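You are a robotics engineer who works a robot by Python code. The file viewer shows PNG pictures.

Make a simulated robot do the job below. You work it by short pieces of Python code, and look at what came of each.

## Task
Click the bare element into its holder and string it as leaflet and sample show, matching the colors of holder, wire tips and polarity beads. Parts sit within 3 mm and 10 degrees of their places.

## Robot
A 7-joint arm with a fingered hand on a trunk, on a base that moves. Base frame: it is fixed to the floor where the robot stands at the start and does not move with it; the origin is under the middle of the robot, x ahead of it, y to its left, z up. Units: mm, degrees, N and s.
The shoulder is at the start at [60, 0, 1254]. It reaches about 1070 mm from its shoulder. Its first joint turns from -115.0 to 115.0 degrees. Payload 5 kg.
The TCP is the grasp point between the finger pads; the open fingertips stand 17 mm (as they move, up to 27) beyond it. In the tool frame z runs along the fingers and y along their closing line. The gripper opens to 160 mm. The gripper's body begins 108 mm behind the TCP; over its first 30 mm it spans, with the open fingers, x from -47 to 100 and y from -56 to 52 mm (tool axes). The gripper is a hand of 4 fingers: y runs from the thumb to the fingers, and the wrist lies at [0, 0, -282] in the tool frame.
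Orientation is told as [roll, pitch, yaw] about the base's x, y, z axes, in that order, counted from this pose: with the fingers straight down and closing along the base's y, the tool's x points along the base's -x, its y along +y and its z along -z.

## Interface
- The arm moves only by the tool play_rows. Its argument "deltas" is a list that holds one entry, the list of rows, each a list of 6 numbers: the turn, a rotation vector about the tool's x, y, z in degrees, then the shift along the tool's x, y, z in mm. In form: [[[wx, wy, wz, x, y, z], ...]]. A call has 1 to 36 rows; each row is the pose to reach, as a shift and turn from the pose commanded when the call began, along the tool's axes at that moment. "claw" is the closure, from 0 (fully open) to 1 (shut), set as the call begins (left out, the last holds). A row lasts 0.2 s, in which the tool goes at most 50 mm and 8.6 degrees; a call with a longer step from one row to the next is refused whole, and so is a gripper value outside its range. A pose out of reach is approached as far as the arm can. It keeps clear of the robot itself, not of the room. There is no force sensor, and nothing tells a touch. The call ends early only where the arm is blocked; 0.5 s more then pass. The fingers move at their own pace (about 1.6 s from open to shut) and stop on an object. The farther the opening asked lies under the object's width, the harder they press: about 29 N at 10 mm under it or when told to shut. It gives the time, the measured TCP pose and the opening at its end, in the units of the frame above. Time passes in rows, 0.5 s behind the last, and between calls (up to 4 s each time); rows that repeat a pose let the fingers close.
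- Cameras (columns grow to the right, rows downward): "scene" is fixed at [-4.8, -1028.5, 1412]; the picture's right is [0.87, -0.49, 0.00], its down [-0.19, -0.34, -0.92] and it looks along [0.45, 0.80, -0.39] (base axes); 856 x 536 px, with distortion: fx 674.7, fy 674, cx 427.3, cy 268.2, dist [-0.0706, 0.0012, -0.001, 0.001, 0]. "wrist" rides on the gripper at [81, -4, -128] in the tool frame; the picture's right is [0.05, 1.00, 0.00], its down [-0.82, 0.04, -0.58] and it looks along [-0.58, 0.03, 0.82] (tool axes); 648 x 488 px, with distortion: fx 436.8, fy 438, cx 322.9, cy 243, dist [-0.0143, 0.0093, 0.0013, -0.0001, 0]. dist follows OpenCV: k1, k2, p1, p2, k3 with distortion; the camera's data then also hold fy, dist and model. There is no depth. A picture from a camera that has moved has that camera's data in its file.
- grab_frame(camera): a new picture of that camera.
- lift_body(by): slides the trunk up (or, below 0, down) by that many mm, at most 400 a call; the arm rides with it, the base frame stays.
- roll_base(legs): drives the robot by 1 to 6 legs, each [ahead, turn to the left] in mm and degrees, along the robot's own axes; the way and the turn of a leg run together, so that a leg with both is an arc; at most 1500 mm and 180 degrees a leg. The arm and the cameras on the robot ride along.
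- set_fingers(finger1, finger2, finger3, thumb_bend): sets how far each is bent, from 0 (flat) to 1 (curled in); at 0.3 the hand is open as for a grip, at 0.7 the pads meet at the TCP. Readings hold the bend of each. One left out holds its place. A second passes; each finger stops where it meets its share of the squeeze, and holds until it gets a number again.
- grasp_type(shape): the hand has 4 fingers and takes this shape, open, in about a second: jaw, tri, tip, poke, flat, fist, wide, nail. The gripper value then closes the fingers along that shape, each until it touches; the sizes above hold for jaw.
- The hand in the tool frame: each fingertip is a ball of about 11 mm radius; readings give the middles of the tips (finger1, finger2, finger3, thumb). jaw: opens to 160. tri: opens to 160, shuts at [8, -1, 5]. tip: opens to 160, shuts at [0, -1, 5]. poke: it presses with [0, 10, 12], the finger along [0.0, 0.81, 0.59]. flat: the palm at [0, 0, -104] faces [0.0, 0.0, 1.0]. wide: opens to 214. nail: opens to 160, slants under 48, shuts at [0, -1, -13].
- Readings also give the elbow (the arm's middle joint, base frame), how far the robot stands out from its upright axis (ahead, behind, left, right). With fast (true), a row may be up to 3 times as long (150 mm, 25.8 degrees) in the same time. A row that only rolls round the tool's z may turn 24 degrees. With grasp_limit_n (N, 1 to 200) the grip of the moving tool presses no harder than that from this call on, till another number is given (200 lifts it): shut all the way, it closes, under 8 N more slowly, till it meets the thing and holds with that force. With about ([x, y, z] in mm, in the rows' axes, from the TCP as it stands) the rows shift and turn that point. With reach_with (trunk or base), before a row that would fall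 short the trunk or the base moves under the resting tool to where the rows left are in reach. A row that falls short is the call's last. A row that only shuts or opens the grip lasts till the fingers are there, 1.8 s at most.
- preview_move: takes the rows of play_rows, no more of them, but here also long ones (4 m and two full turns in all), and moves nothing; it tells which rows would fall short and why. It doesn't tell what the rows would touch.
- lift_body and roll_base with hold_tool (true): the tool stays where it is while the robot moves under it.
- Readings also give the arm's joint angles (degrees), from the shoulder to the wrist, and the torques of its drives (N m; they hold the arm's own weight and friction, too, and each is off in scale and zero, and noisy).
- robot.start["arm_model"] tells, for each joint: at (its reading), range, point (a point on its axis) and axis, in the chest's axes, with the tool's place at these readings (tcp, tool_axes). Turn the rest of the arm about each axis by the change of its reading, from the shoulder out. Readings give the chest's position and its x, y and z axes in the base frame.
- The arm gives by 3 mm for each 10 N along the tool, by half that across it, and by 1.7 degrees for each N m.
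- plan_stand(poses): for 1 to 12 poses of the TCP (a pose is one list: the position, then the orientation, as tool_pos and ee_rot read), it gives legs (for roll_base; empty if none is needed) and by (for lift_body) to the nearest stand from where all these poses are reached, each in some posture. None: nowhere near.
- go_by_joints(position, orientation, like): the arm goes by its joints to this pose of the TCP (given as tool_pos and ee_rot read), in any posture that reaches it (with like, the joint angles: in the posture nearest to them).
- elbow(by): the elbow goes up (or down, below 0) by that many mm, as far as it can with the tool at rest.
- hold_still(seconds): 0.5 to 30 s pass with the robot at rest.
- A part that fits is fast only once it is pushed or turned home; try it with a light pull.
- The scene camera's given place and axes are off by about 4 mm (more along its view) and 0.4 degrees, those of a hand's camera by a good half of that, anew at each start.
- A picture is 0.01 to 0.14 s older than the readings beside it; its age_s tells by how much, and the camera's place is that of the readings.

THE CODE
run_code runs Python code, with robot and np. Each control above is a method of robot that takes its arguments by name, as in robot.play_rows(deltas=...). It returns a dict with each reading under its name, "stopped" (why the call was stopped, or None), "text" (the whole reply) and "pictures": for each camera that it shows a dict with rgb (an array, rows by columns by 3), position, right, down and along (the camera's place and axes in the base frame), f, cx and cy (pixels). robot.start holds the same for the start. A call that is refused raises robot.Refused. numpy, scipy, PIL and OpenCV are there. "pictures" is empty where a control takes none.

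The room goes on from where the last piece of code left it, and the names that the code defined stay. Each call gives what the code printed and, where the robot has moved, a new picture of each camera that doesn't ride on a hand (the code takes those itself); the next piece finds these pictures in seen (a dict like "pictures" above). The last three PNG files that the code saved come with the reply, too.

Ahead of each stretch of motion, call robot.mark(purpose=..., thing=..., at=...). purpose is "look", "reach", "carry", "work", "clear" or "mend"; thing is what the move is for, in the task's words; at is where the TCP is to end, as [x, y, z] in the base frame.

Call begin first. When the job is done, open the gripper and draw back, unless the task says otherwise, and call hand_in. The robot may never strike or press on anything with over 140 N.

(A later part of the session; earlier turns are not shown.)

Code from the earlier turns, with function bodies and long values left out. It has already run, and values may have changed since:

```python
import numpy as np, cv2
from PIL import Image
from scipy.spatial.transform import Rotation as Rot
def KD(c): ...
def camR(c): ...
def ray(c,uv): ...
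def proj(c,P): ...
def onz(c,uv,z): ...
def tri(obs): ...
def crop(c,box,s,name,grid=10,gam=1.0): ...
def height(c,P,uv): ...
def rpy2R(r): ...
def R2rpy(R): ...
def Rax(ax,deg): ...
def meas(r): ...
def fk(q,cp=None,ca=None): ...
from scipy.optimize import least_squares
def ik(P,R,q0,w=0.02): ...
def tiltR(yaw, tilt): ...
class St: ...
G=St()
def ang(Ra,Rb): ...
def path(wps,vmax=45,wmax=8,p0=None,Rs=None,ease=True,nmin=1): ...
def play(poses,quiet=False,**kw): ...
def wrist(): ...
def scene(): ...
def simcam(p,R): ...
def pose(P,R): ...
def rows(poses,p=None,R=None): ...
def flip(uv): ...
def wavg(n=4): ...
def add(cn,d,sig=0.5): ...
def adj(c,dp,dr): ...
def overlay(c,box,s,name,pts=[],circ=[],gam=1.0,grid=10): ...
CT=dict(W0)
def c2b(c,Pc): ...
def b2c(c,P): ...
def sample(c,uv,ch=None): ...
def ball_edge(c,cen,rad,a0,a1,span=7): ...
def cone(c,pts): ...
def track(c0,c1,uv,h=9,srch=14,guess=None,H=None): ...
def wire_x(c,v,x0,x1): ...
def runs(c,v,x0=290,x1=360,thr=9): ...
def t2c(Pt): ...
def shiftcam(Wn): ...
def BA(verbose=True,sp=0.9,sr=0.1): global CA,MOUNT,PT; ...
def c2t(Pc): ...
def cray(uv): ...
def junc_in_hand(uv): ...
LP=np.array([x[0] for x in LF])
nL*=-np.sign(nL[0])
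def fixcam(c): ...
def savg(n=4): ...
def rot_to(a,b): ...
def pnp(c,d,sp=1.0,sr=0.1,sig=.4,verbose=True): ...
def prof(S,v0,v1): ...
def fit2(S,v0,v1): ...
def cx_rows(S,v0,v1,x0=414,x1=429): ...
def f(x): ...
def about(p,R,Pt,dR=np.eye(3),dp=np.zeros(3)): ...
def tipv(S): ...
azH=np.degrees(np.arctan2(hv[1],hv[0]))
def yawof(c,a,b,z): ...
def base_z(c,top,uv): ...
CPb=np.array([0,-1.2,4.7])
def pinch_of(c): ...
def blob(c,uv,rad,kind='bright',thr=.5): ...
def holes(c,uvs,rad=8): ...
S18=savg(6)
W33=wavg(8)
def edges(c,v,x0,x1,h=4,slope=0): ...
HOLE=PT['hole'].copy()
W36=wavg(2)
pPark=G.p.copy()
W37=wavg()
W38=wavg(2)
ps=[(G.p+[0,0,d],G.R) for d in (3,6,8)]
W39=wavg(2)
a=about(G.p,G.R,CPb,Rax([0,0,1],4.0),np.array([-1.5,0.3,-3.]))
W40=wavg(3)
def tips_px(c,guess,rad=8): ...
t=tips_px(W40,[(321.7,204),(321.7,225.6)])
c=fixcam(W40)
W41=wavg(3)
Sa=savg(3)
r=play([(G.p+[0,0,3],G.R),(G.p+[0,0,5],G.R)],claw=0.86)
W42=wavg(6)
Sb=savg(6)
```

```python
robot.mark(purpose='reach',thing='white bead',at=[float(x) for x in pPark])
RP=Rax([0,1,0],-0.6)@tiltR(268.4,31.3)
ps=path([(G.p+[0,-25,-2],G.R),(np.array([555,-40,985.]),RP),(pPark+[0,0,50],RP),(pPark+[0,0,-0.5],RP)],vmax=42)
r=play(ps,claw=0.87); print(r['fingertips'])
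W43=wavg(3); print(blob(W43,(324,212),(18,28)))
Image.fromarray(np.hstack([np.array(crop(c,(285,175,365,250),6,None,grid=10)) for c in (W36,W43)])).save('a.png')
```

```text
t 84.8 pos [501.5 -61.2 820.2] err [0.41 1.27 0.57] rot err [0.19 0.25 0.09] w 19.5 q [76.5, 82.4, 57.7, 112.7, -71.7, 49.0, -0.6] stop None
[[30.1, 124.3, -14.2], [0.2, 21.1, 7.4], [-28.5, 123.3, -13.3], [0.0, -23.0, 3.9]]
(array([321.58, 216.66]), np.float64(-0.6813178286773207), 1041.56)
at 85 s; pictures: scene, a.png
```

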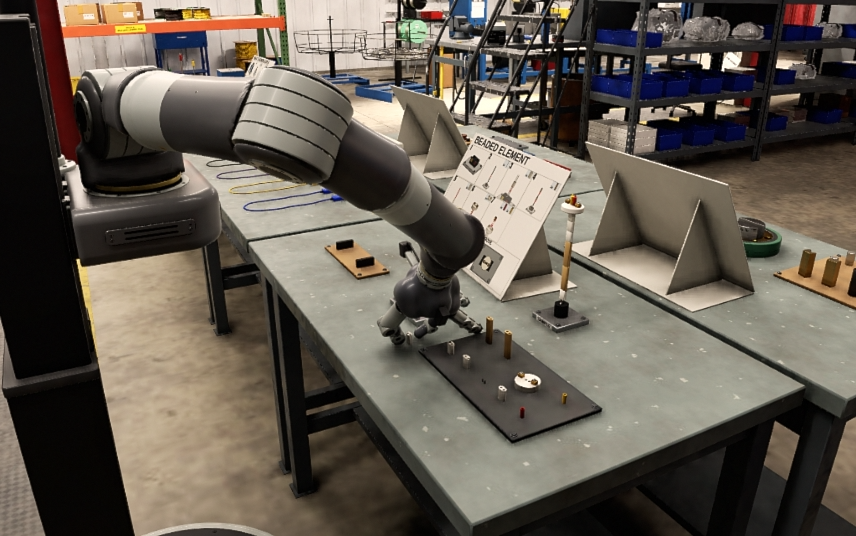

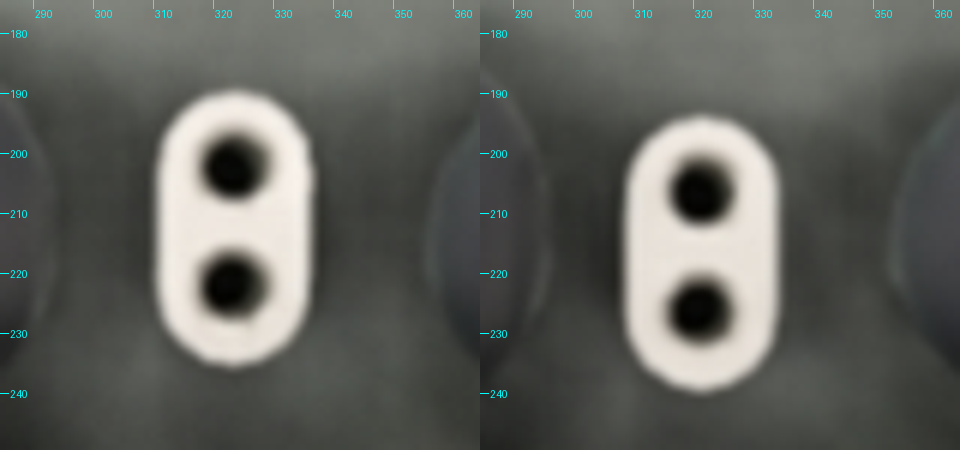

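```python
p42,R42,_=[l for l in G.log if abs(l[2]['time_s']-82.5)<.2][0]; print(p42,R2rpy(R42))
r=play([(G.p+[-1.2,-1.0,0],G.R)]*2,claw=1.0,grasp_limit_n=6); print(r['fingertips'],r['grip_width'])
W44=wavg(2)
robot.mark(purpose='carry',thing='white bead',at=[587,48,1088])
RT=Rax([0,1,0],-0.8)@tiltR(268.4,31.3)
TC=p42+R42@CPb+[-0.95,1.7,0]; print('cmd pinch over tips',TC)   # xy of the commanded pinch that sets the bead over the tips
ZT=TC[2]+(172.3-136.2)  # commanded pinch z at which a white bead's bottom meets the tips
hov=np.array([TC[0],TC[1],ZT+8])
ps=path([(G.p+[0,0,30],G.R),(np.array([555,-45,1030.])-RT@CPb,RT),(hov+[-6,-25,10]-RT@CPb,RT),(hov-RT@CPb,RT)],vmax=42)
if 4<r['grip_width']<9:
    r=play(ps)
W45=wavg(6); S20=savg(4)
Image.fromarray(np.hstack([np.array(crop(c,(295,180,355,250),10,None,grid=5)) for c in (W44,W45)])).save('a.png')
crop(S20,(400,160,445,205),16,'b.png',grid=5)
```

```text
[ 587.71   45.58 1044.34] [  0.   31.3 -94.2]
t 85.7 pos [499.  -62.3 821.8] err [-0.89  1.17  2.17] rot err [0.09 0.26 0.19] w 1.6 q [76.7, 82.2, 57.6, 112.9, -71.6, 49.1, -0.8] stop None
[[30.1, 124.3, -14.2], [-0.7, 12.4, 6.4], [-28.5, 123.3, -13.3], [-0.3, -16.7, 5.3]] 1.6
cmd pinch over tips [ 585.74   49.81 1040.32]
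at 86 s; pictures: scene, a.png, b.png
```

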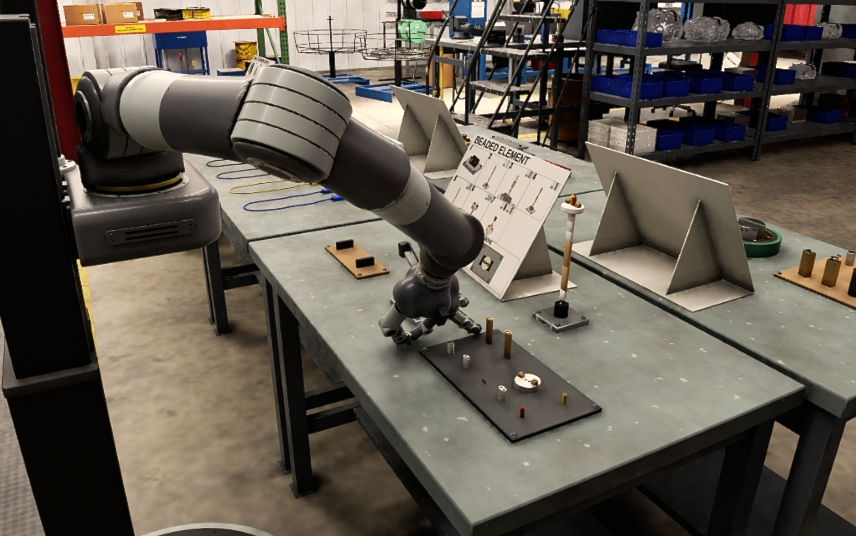

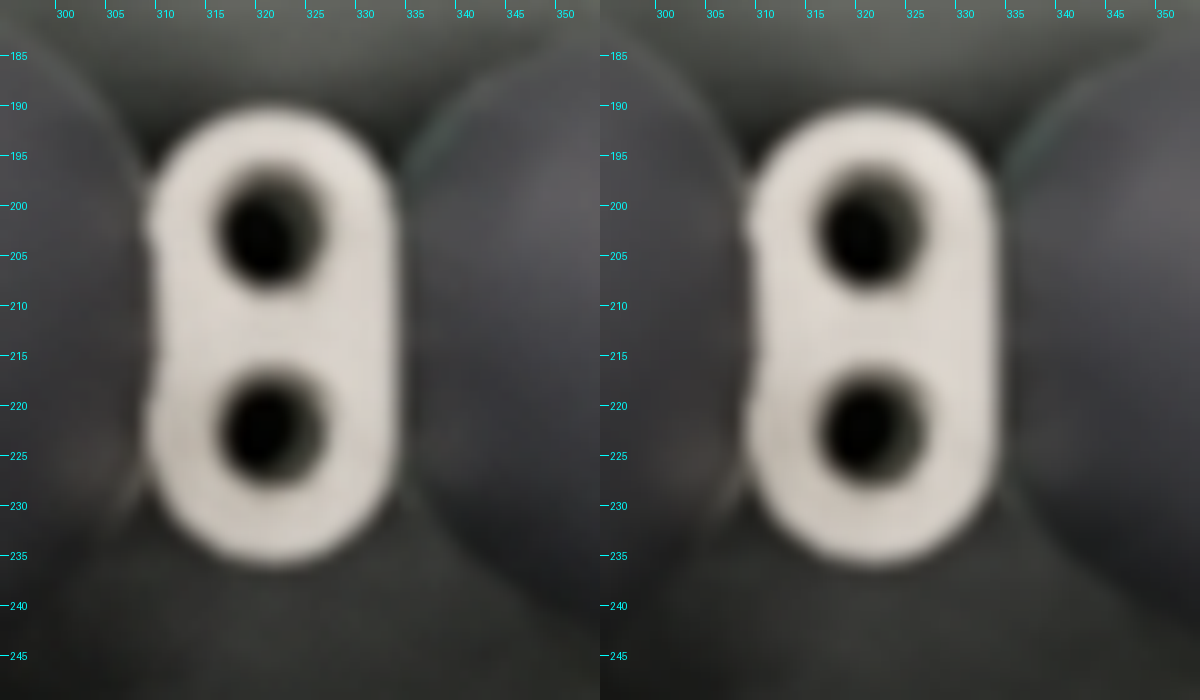

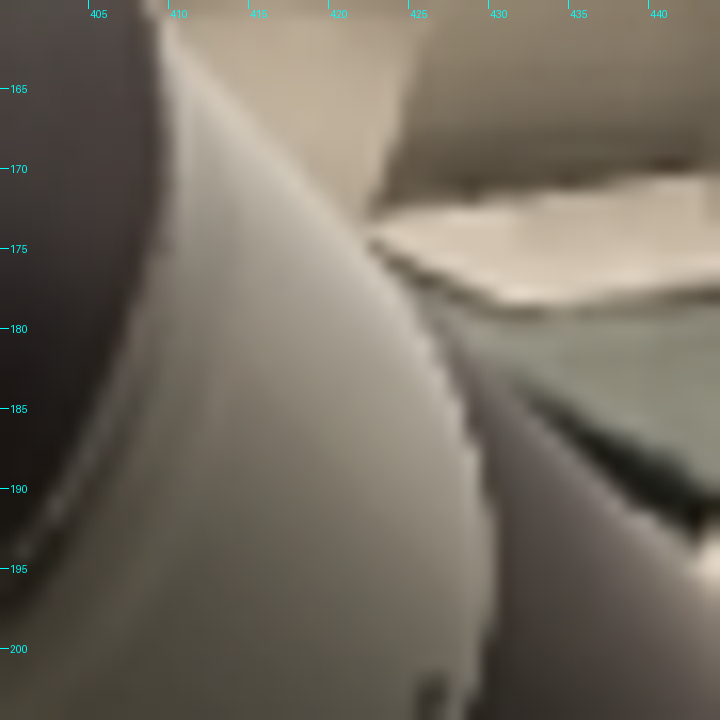

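```python
r=play(ps); print(r['fingertips'])
W45=wavg(6); S20=savg(4)
Image.fromarray(np.hstack([np.array(crop(c,(295,180,355,250),10,None,grid=5)) for c in (W44,W45)])).save('a.png')
crop(S20,(400,160,445,205),16,'b.png',grid=5)
crop(W45,(0,0,648,488),2,'c.png',grid=50)
```

```text
t 88.2 pos [ 585.5   47.3 1085.8] err [-1.31 -0.03 -2.65] rot err [-0.11  0.38  0.14] w 3.6 q [68.1, 63.9, 83.4, 111.2, -57.9, 65.5, 10.2] stop None
[[29.7, 109.0, -2.8], [-0.3, 11.4, 7.3], [-29.3, 108.9, -3.5], [0.7, -16.3, 3.6]]
at 88 s; pictures: scene, a.png, b.png, c.png
```

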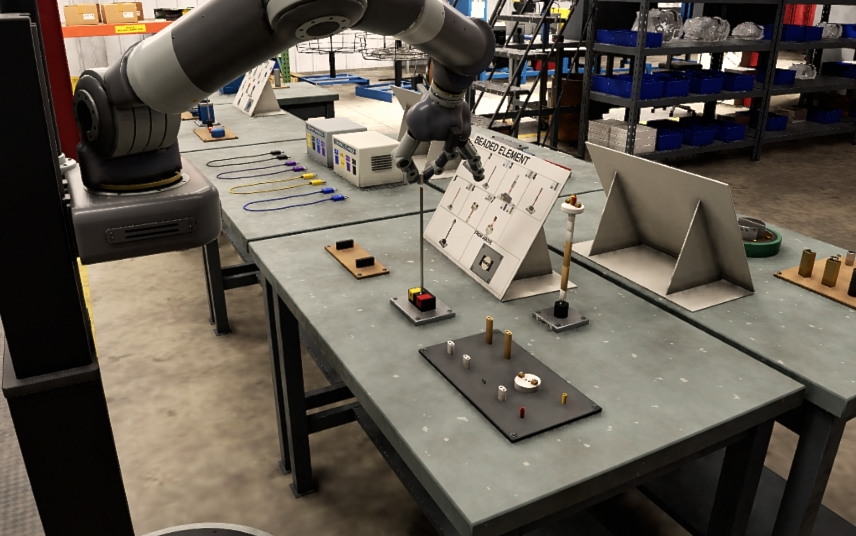

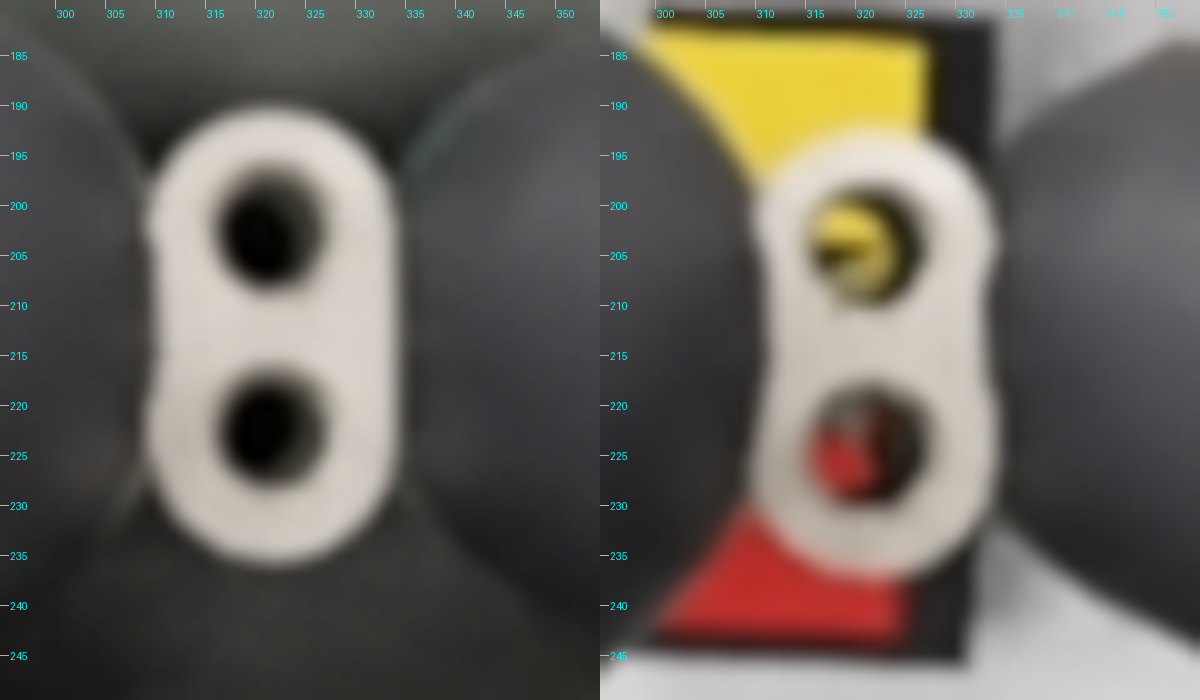

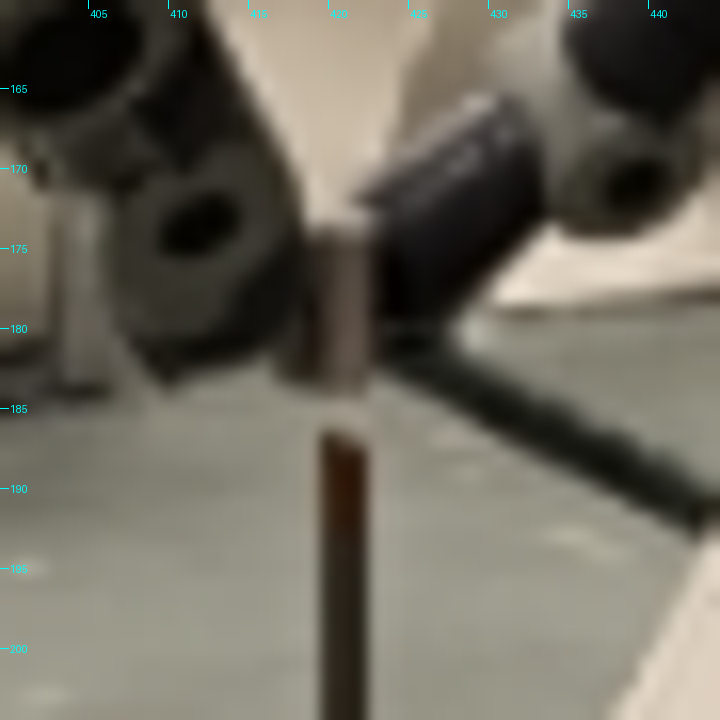

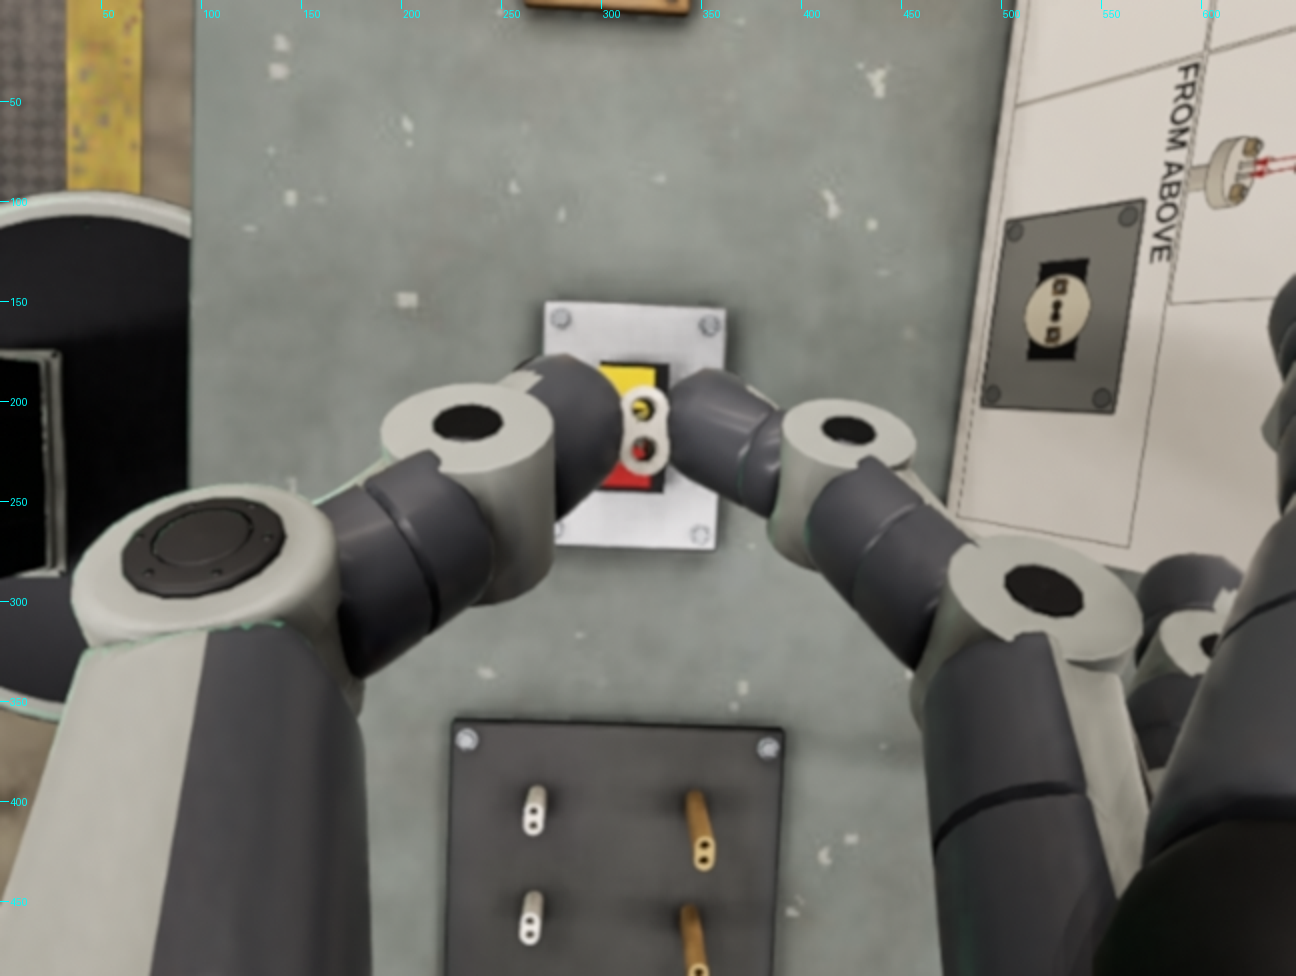

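```python
crop(W42,(0,0,648,488),2,'a.png',grid=50)
cR=pnp(W42,{'blk top FL':(296.3,175),'blk top BL':(335.3,175),'blk top BR':(336.3,247.8),'blk top FR':(297.3,247.8)})
print(proj(cR,[PT[k] for k in ['hs FL','hs BL','hs BR','hs FR','screwFL','w1top','hole']]))
```

```text
pnp [-0.3   0.07  0.44  0.01  0.02 -0.02] [ 0.3 -0.2  0.1 -0.3 -0.6 -0.   0.1  0.7]
[[274.12 152.33]
 [357.32 152.32]
 [357.71 269.42]
 [275.63 270.67]
 [232.75 390.34]
 [272.17 432.5 ]
 [316.48 211.55]]
at 88 s; pictures: a.png
```

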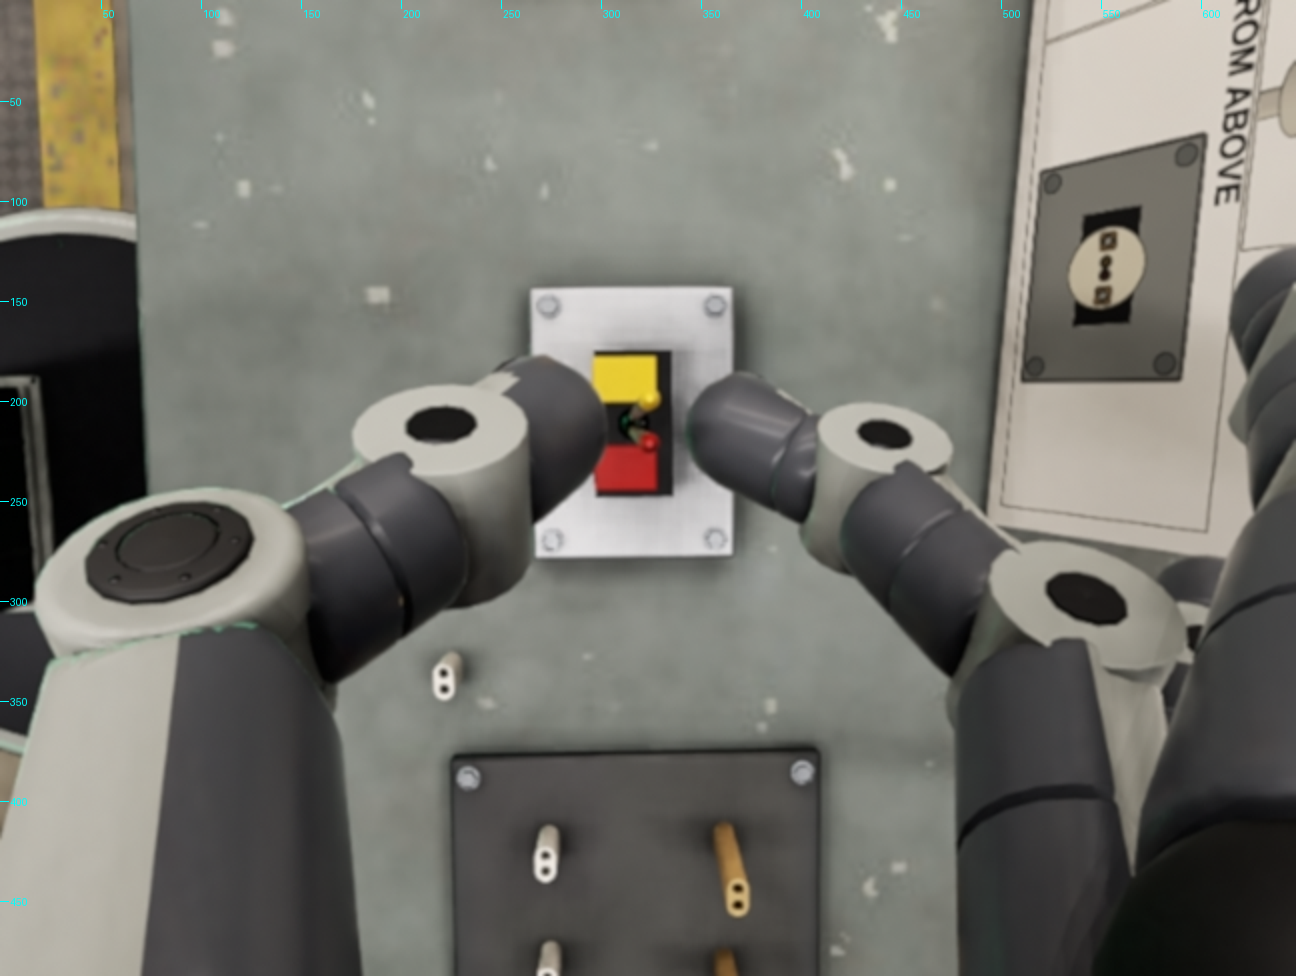

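```python
FE=[]
for u in [(112,11),(111,24),(184,54),(245,82),(272,95),(326,73),(421,82),(444,92),(443,13),(121,94),(100,112),(188,147),(243,351),(385,353),(381,363),(293,328),(434,443),(448,434),(418,475),(452,119),(469,152),(110,68),(464,381)]: FE.append((u,'tab'))
for u in [(265,143.5),(366,143.5),(366,277.5),(267,278.5)]: FE.append((u,'plate'))
for u in [(234,389),(401,386)]: FE.append((u,'tscrew'))
for u in [(226,378),(409,374)]: FE.append((u,'tray'))
for u in [(520,86),(602,67),(511,190),(590,190),(553,121),(551,148),(541,108),(570,104),(537,162),(565,161),(614,92),(617,70),(620,48),(622,22),(523,20),(501,253),(603,265)]: FE.append((u,'leaf'))
for u in [(20,20),(30,45),(45,20),(40,70),(25,90),(50,90),(14,60)]: FE.append((u,'floor'))
PLN={'tab':([0,0,1.],801.),'plate':([0,0,1.],811.),'tscrew':([0,0,1.],809.7),'tray':([0,0,1.],807.),'floor':([0,0,1.],0.),'leaf':(nL,float(nL@LP[1]))}
def onplane(c,uv,pl):
    o,d=ray(c,uv); n,h=np.array(pl[0]),pl[1]; return o+d*(h-o@n)/(d@n)
def gray(c):
    if 'g' not in c: c['g']=cv2.cvtColor(c['rgb'],cv2.COLOR_RGB2GRAY).astype(np.float32)
    return c['g']
def match(cn,c_est,h=9,srch=6):
    out={}
    for i,(u,pl) in enumerate(FE):
        q=np.array([[u[0]+a,u[1]+b] for a,b in[(0,0),(-9,-9),(9,-9),(9,9),(-9,9)]]); P=np.array([onplane(cR,x,PLN[pl]) for x in q]); v=proj(c_est,P)
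        if not(h+3<v[0,0]<645-h and h+3<v[0,1]<485-h): continue
        A=cv2.estimateAffine2D(np.float32(v-v[0]+h),np.float32(q),method=cv2.LMEDS)[0]
        T=cv2.warpAffine(gray(W42),A,(2*h+1,2*h+1),flags=cv2.INTER_CUBIC|cv2.WARP_INVERSE_MAP,borderMode=cv2.BORDER_REPLICATE)
        g=v[0].copy()
        for it,sr in enumerate((srch,2,2)):
            I=cv2.getRectSubPix(gray(cn),(2*(h+sr)+1,)*2,tuple(map(float,g))); m=cv2.matchTemplate(I,T,cv2.TM_CCOEFF_NORMED); j,k=np.unravel_index(m.argmax(),m.shape)
            if not(0<k<m.shape[1]-1 and 0<j<m.shape[0]-1): g=None;break
            g=g+[k-sr+.5*(m[j,k-1]-m[j,k+1])/(m[j,k-1]-2*m[j,k]+m[j,k+1]),j-sr+.5*(m[j-1,k]-m[j+1,k])/(m[j-1,k]-2*m[j,k]+m[j+1,k])]
        if g is not None and m.max()>.85: out[i]=g
    return out
def locate(cn,verbose=True):
    c0=fixcam(cn); c=c0
    for it in range(2):
        M=match(cn,c); P=np.array([onplane(cR,FE[i][0],PLN[FE[i][1]]) for i in M]); U=np.array(list(M.values()))
        s=least_squares(lambda x:np.r_[((proj(adj(c0,x[:3],x[3:]),P)-U)/.12).ravel(),x[:3]/1.2,x[3:]/.15],np.zeros(6),loss='cauchy',f_scale=2); c=adj(c0,s.x[:3],s.x[3:])
    e=s.fun[:-6].reshape(-1,2)*.12
    if verbose: print('locate',s.x,len(M),'med',np.median(np.abs(e)).round(2))
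    c['M']=M;c['e']=e; return c
t=np.array([(324.3,199.0),(324.2,221.0)]); TY,TR=onz(cR,t[0],1058.8),onz(cR,t[1],1058.8); TM=(TY+TR)/2; print(TY,TR,TM-HOLE)
tests=[('W33',W33),('W37',W37),('W40',W40),('W45',W45)]
LC={n:locate(c) for n,c in tests}
# refine the leaflet plane and floor from these views
def f(x):
    n=nL+np.array([x[0]*.5,x[1],x[0]*.86]); n/=np.linalg.norm(n); pl=(n,float(n@onplane(cR,(553,130),(nL,float(nL@LP[1])))+x[2])); res=[]
    for j,(nm,_) in enumerate(tests):
        c=LC[nm];M=c['M'];P=np.array([onplane(cR,FE[i][0],pl if FE[i][1]=='leaf' else PLN[FE[i][1]]) for i in M]); d=x[3+6*j:9+6*j]
        res+=[((proj(adj(c,d[:3],d[3:]),P)-np.array(list(M.values())))/.12).ravel(),d[:3]/2,d[3:]/.3]
    f.pl=pl; return np.concatenate(res+[x[:2]/.03,x[2:3]/8])
s=least_squares(f,np.zeros(27),loss='cauchy',f_scale=2); f(s.x); print(s.x[:3]); PLN['leaf']=f.pl
LC={n:locate(c) for n,c in tests}
print('W33',proj(LC['W33'],[TM]),'seen',[318.05,160.9]); print('W37',proj(LC['W37'],[TM]),'seen',[324.05,218.25])
print('W45',proj(LC['W45'],[TY,TR]),b2c(LC['W45'],TM))
```

```text
[ 587.32   52.8  1058.8 ] [ 587.05   45.95 1058.8 ] [ -0.31   0.07 221.38]
locate [ 0.05  0.38 -0.22  0.04  0.06  0.01] 45 med 0.09
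locate [ 1.09  0.47 -1.15 -0.03  0.02 -0.06] 49 med 0.04
locate [-0.96 -0.01 -0.52  0.05 -0.11  0.04] 52 med 0.04
locate [ 0.32  1.75 -0.75  0.14  0.02 -0.  ] 51 med 0.1
[-0.02  0.03  6.18]
locate [ 0.11  0.62 -0.45  0.02  0.08  0.02] 44 med 0.06
locate [ 1.12  0.46 -1.2  -0.03  0.03 -0.07] 49 med 0.04
locate [-0.94  0.01 -0.57  0.05 -0.11  0.03] 52 med 0.05
locate [ 0.42  1.86 -1.06  0.13  0.05 -0.02] 51 med 0.05
W33 [[318.03 160.89]] seen [318.05, 160.9]
W37 [[323.94 218.4 ]] seen [324.05, 218.25]
W45 [[325.63 206.62]
 [324.73 223.29]] [  0.94 -11.52 179.94]
at 88 s; pictures: none, as the robot has not moved
```

```python
def held(top2,bot,dtop,L):
    a,b=cray(top2[0]),cray(top2[1]); T=(a+b)/2*dtop; d=cray(bot); aa=d@d;bb=-2*d@T;cc=T@T-L*L; B=d*(-bb+np.sqrt(bb*bb-4*aa*cc))/2/aa
    ax=(T-B)/L; e=a/(a@ax)-b/(b@ax); e*=np.sign(T@ax); e/=np.linalg.norm(e); return dict(T=T,B=B,ax=ax,e=e,L=L)
def show(c,h,name,cl=None,box=(298,185,348,245),s=15,two=True,rt=2.15,rb=1.85,gam=.8):
    circ=[];pts=[]
    for sg in ((1,-1) if two else (0,)):
        for P,r_ in ((h['T'],rt),(h['B'],rb)):
            Q=P+sg*3.5*h['e']; circ.append((proj(CT0,[Q])[0],r_*437/Q[2]))
    if cl is not None: pts=list(proj(cl,[TY,TR]))
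    overlay(c,box,s,name,pts=pts,circ=circ,grid=5,gam=gam)
CT0=dict(CT); CT0.update(position=np.zeros(3),right=np.array([1.,0,0]),down=np.array([0,1.,0]),along=np.array([0,0,1.]))
def state(cl,h,tgt=None,verbose=True):
    tgt=TM if tgt is None else tgt
    B=c2b(cl,h['B']); ax=camR(cl)@h['ax']; e=camR(cl)@h['e']; w=TY-TR
    dy=np.degrees(np.arctan2(-w[0],w[1])-np.arctan2(-e[0],e[1])); err=tgt+[0,0,1.5]-B
    if verbose: print('to go xy',err[:2],'gap',round(-err[2],1),'lean x,y',np.degrees(ax[:2]),'yaw to go',round(dy,1))
    return err,ax,dy
def aim(cl,h,gap,tgt=None,lean=1.0,yaw=1.0,gain=1.0):
    err,ax,dy=state(cl,h,tgt,False); dR=Rot.from_rotvec(lean*Rot.from_matrix(rot_to(ax,[0,0,1])).as_rotvec()).as_matrix(); dR=Rax([0,0,1],dy*yaw)@dR
    return about(G.p,G.R,c2t(h['B']),dR,np.r_[gain*err[:2],err[2]+gap])
h=held([(321.3,204.2),(321.2,223.9)],(319.3,214.0),152.3,20); cl=LC['W45']; state(cl,h); show(W45,h,'a.png',cl)
a=aim(cl,h,3.5)
r=play([((G.p+a[0])/2+[0,0,1],a[1]),a])
W46=wavg(6); cl=locate(W46); state(cl,h); show(W46,h,'b.png',cl)
```

```text
to go xy [ 2.64 -0.39] gap 6.1 lean x,y [0.39 0.2 ] yaw to go -2.8
t 89.0 pos [ 588.1   48.2 1085.1] err [-1.11  1.4  -0.76] rot err [-0.13 -0.01  0.25] w 3.6 q [68.7, 63.5, 83.3, 112.2, -57.8, 62.7, 13.5] stop None
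locate [ 0.69 -0.53 -1.79  0.   -0.03  0.03] 52 med 0.04
to go xy [-1.18 -0.81] gap 4.5 lean x,y [-0.25  0.02] yaw to go -0.3
at 89 s; pictures: scene, a.png, b.png
```

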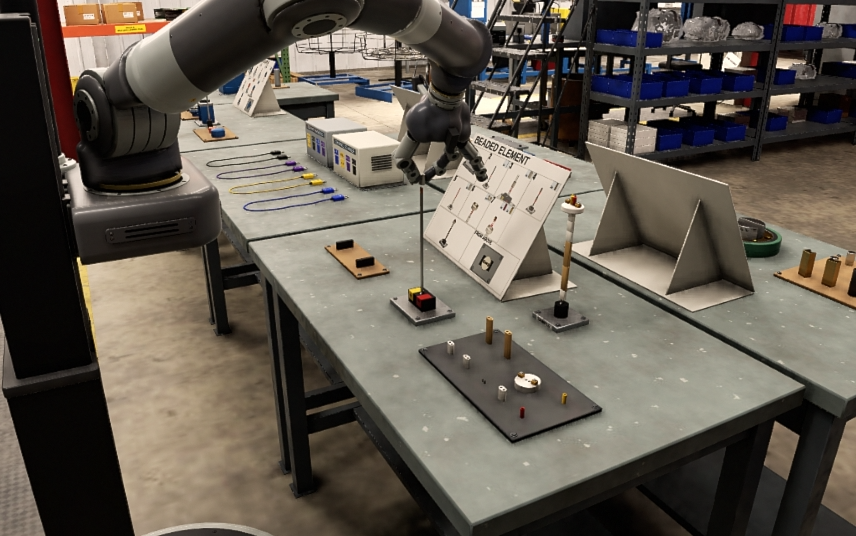

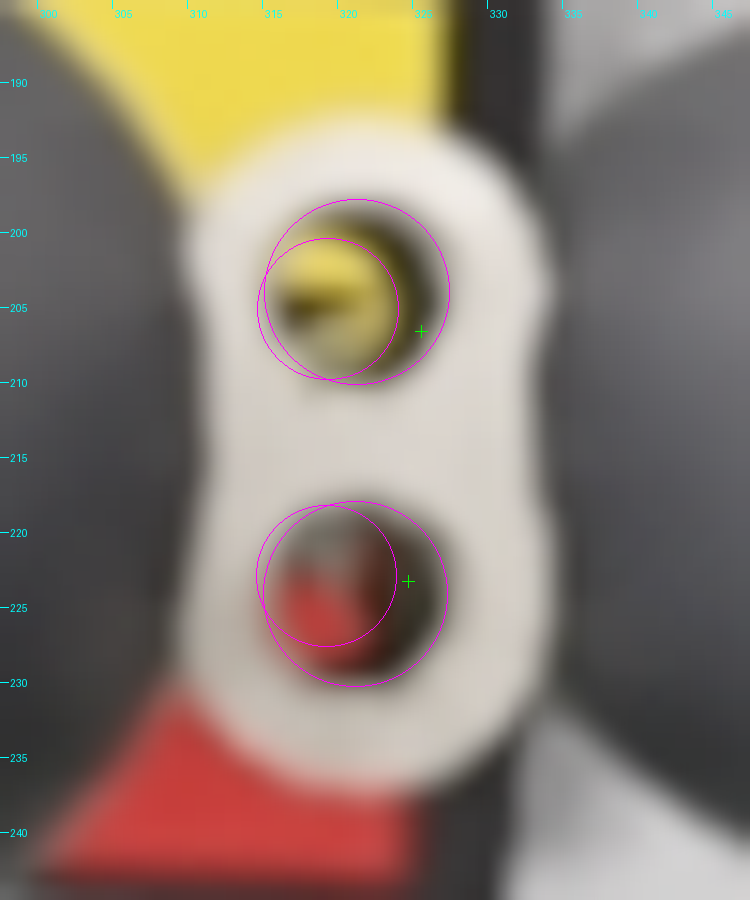

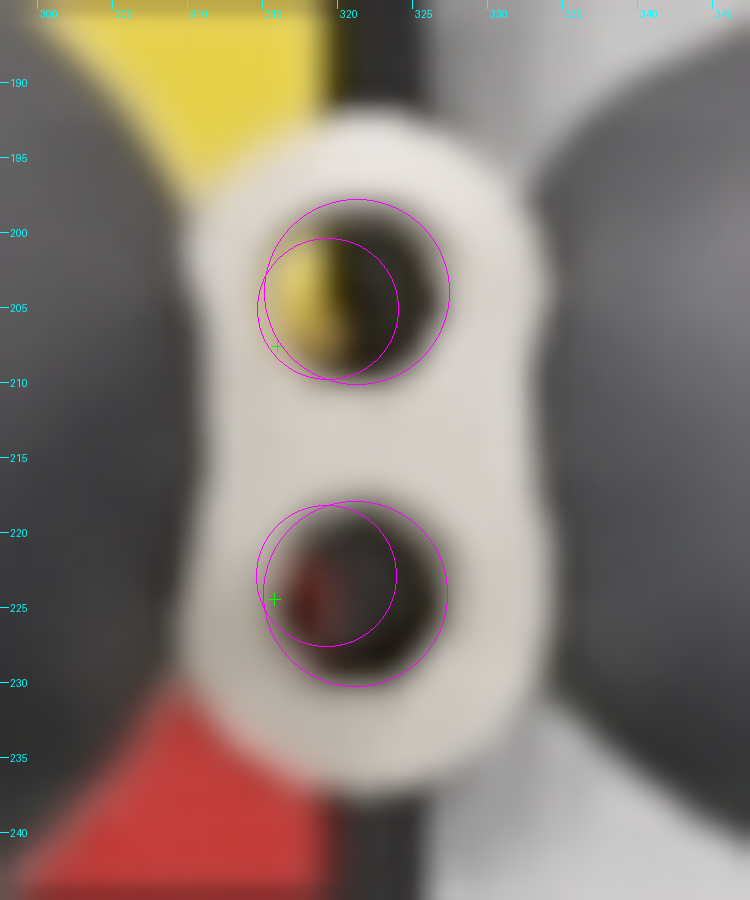

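```python
a=aim(cl,h,2.0,lean=0,yaw=0,gain=.9)
r=play([a])
W47=wavg(6); cl=locate(W47); state(cl,h); show(W47,h,'b.png',cl)
```

```text
t 89.5 pos [ 586.4   47.3 1081. ] err [-1.75  1.23 -2.34] rot err [-0.13 -0.01  0.25] w 3.6 q [68.9, 63.7, 83.1, 112.6, -57.9, 62.4, 13.4] stop None
locate [-0.06  1.39 -1.2   0.03  0.05 -0.1 ] 53 med 0.05
to go xy [0.76 0.47] gap 1.6 lean x,y [-0.25  0.02] yaw to go -0.3
at 90 s; pictures: scene, b.png
```

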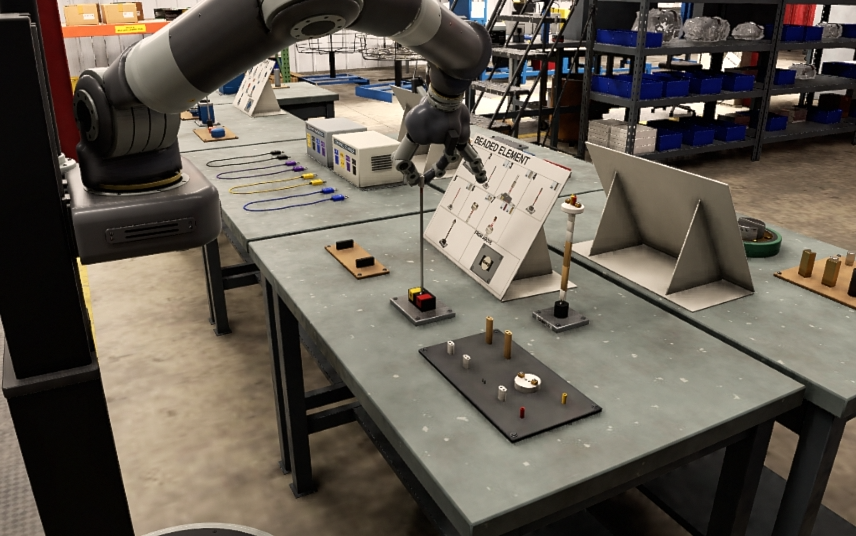

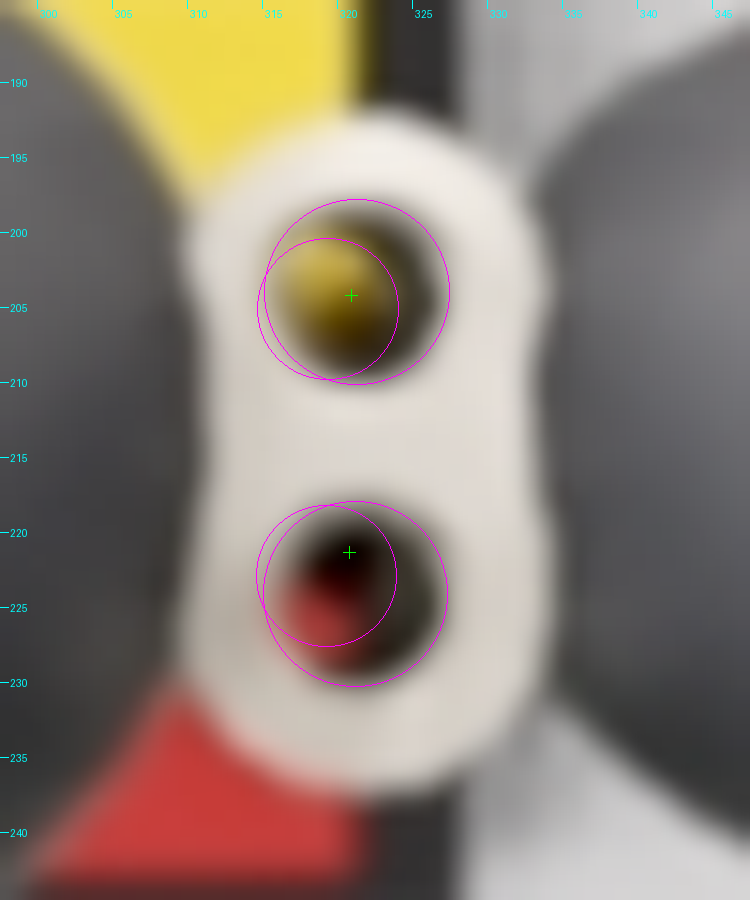

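```python
robot.mark(purpose='work',thing='white bead onto the wires',at=[588,47,1065])
a=aim(cl,h,0.8,lean=0,yaw=0,gain=.45)
r=play([a,(a[0]-[0,0,2],a[1]),(a[0]-[0,0,4.5],a[1])]); print(r['joint torques'])
W48=wavg(6); cl=locate(W48); state(cl,h); show(W48,h,'b.png',cl)
S21=savg(4); crop(S21,(400,160,445,205),16,'a.png',grid=5)
```

```text
t 90.5 pos [ 587.6   46.4 1076.7] err [-0.89  0.11 -1.34] rot err [-0.13 -0.01  0.25] w 3.6 q [68.7, 63.9, 82.5, 112.6, -58.0, 61.8, 13.5] stop None
[-0.12, -11.43, 12.91, -4.19, 0.79, -0.04, 0.09]
locate [ 0.06  0.71 -1.05 -0.01 -0.03 -0.01] 51 med 0.05
to go xy [0.35 0.11] gap -3.3 lean x,y [-0.24  0.01] yaw to go -0.3
at 91 s; pictures: scene, b.png, a.png
```

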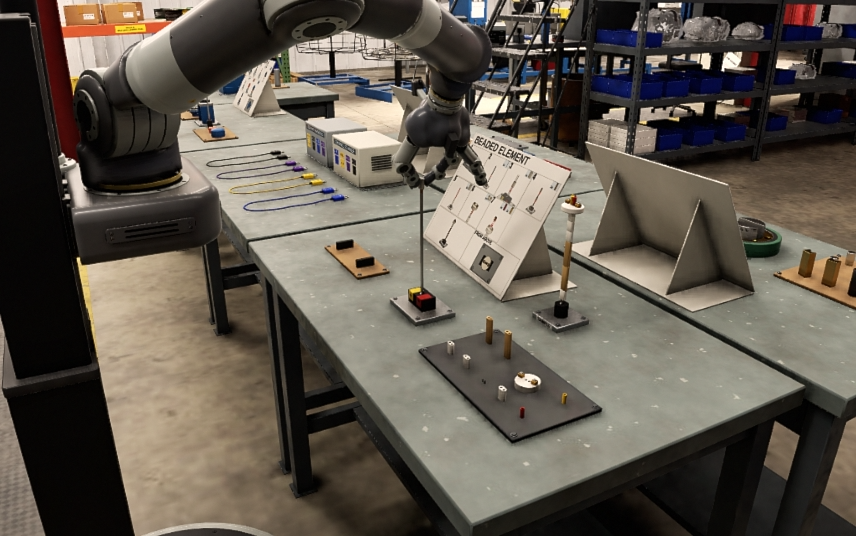

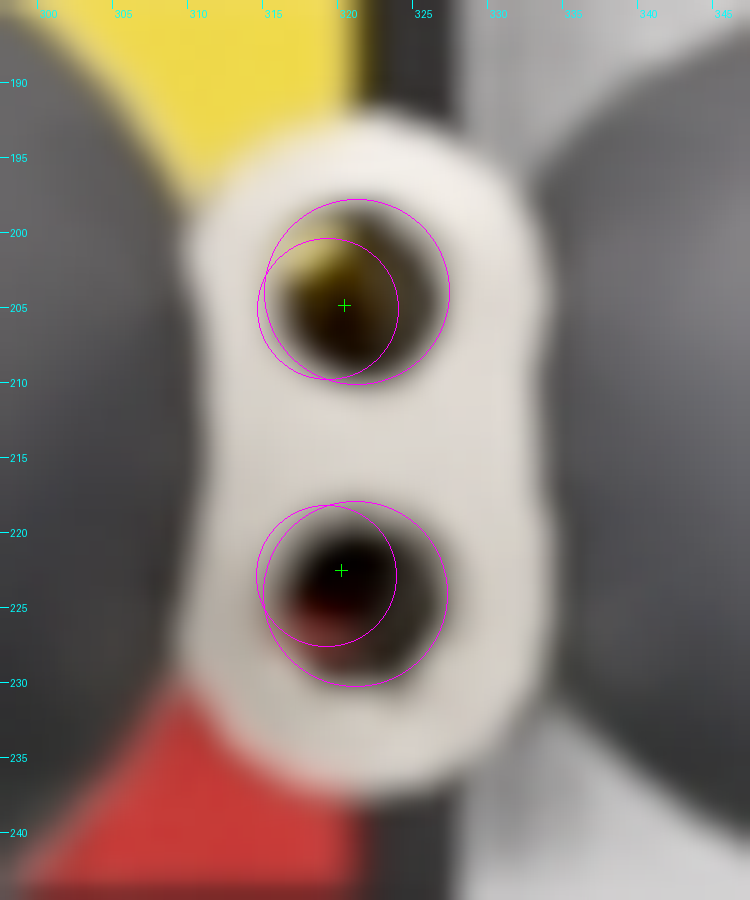

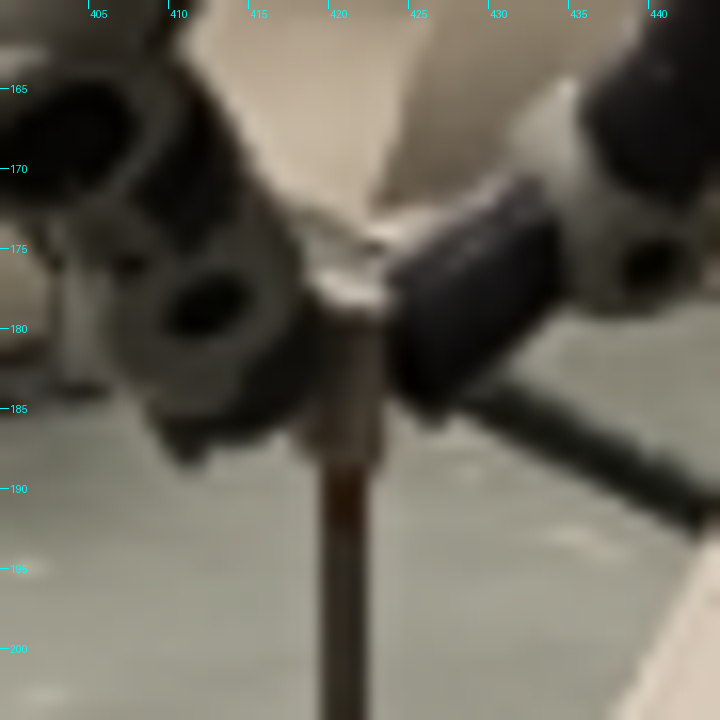

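```python
p1=G.p+[0.15,0,0]
r=play([(p1-[0,0,d],G.R) for d in (4,10,16,20)]); print(r['joint torques'])
W49=wavg(3); cl=locate(W49); state(cl,h)
robot.mark(purpose='clear',thing='white bead',at=[588,46,1058])
r=play([(G.p,G.R)],claw=0.86,grasp_limit_n=8)
W50=wavg(4); cl=locate(W50); print(proj(cl,[TY,TR]))
Image.fromarray(np.hstack([np.array(crop(c,(295,180,355,250),10,None,grid=5)) for c in (W49,W50)])).save('a.png')
S22=savg(4); crop(S22,(395,170,450,315),7,'b.png')
```

```text
t 91.7 pos [ 588.2   47.3 1055.8] err [-0.44  1.01 -2.24] rot err [-0.11  0.17 -0.25] w 3.7 q [67.8, 64.9, 80.2, 113.0, -58.7, 59.4, 14.5] stop None
[0.42, -11.73, 13.22, -3.76, 0.7, -0.11, 0.14]
locate [-0.31  0.54 -0.56  0.1  -0.08  0.01] 51 med 0.04
to go xy [-0.22 -0.45] gap -24.3 lean x,y [-0.05 -0.01] yaw to go 0.2
t 93.2 pos [ 588.2   47.2 1056. ] err [-0.44  0.91 -2.04] rot err [-0.11  0.17 -0.15] w 20.7 q [67.8, 64.9, 80.2, 113.0, -58.7, 59.4, 14.5] stop None
locate [-0.29  0.37 -0.55  0.1  -0.09  0.01] 52 med 0.04
[[320.99 204.66]
 [320.95 224.72]]
at 93 s; pictures: scene, a.png, b.png
```

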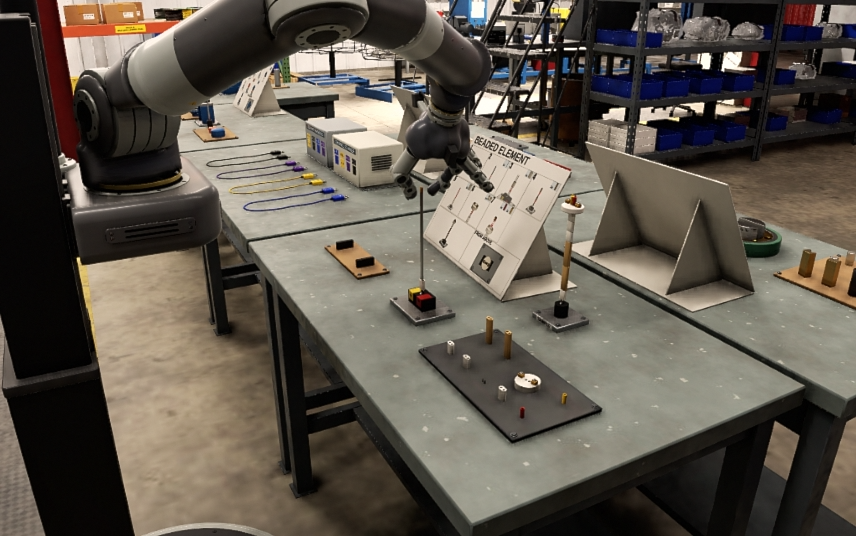

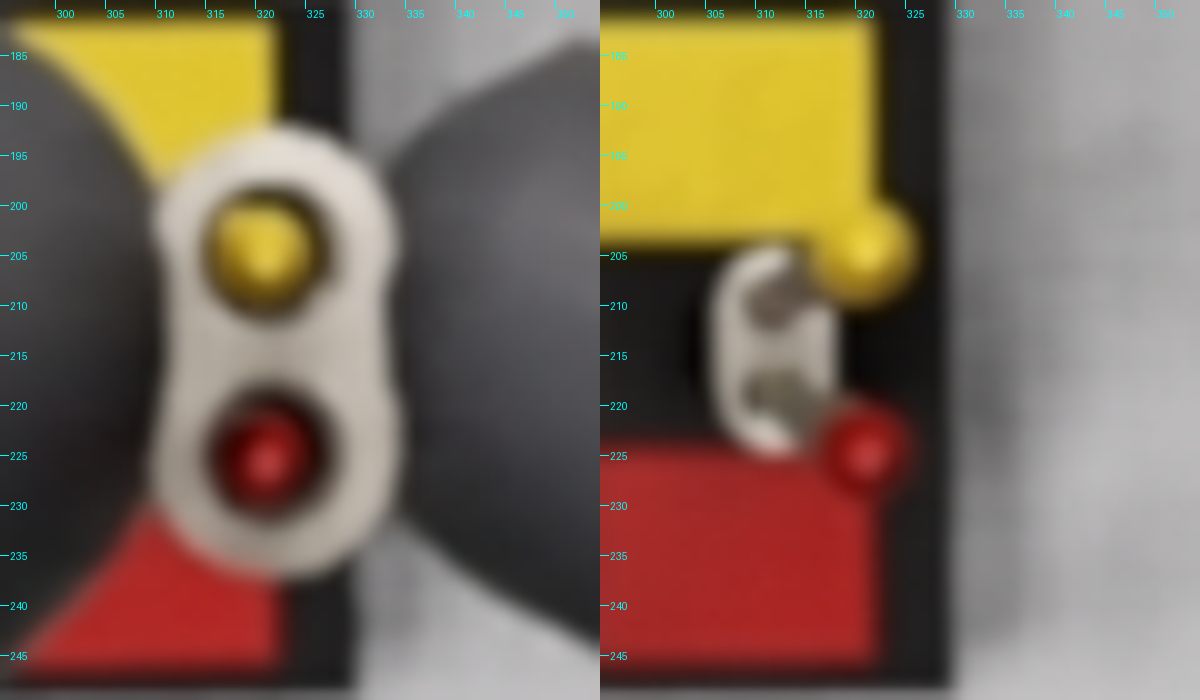

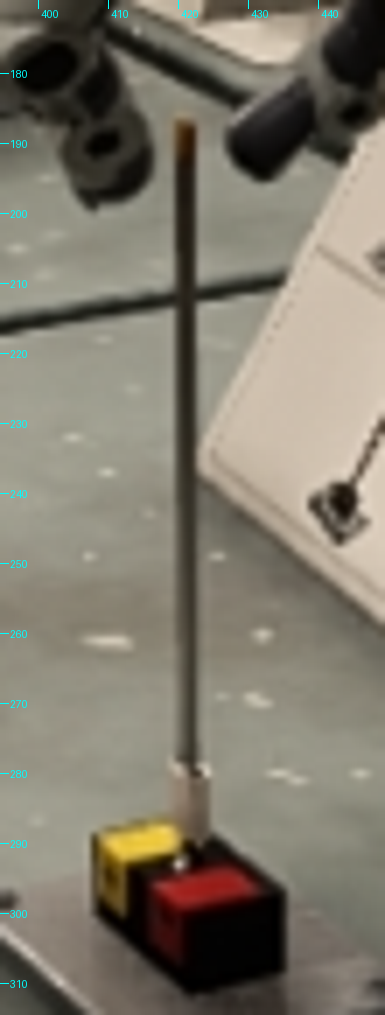

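```python
def bead_px_fix(c,uv,depth,want=(322.5,213)):
    d=(cray(uv)-cray(want))*depth; v=camR(c)@d; return np.array([v[0],v[1],0])
robot.mark(purpose='reach',thing='tan bead',at=[622,-204,847])
RTn=Rax([0,1,0],0.7)@tiltR(268.9,31.3)
g=np.array([PT['t2top'][0]+0.8,PT['t2top'][1]+0.3,842.+1.0])
ps=path([(G.p+[0,-35,-3],G.R),(np.array([612,-165,950.])-RTn@CPb,RTn),(g+[0,0,35]-RTn@CPb,RTn),(g-RTn@CPb,RTn)],vmax=42)
print(len(ps),robot.preview_move(deltas=[rows(ps)])['text'])
r=play(ps,claw=0.87); print(r['fingertips'])
W51=wavg(3); print(blob(W51,(323,213),(20,32)))
crop(W51,(0,0,648,488),2,'b.png',grid=50); crop(W51,(285,175,365,250),10,'a.png',grid=5)
```

```text
11 every row is in reach
fingertips at the last pose, as now bent (base frame): [[746.0, -187.0, 872.0], [644.0, -200.0, 840.0], [744.0, -238.0, 840.0], [598.0, -201.0, 843.0]]
t 96.0 pos [ 618.2 -202.4  843.6] err [-4.39  1.21 -3.4 ] rot err [0.03 0.33 0.02] w 19.2 q [67.9, 86.1, 61.9, 77.1, -65.3, 75.6, -30.3] stop None
[[30.2, 123.9, -14.0], [-0.6, 21.8, 6.8], [-29.9, 124.1, -14.5], [0.1, -22.8, 4.0]]
(array([329.14, 218.43]), np.float64(-2.888168255880009), 1242.92)
at 96 s; pictures: scene, b.png, a.png
```

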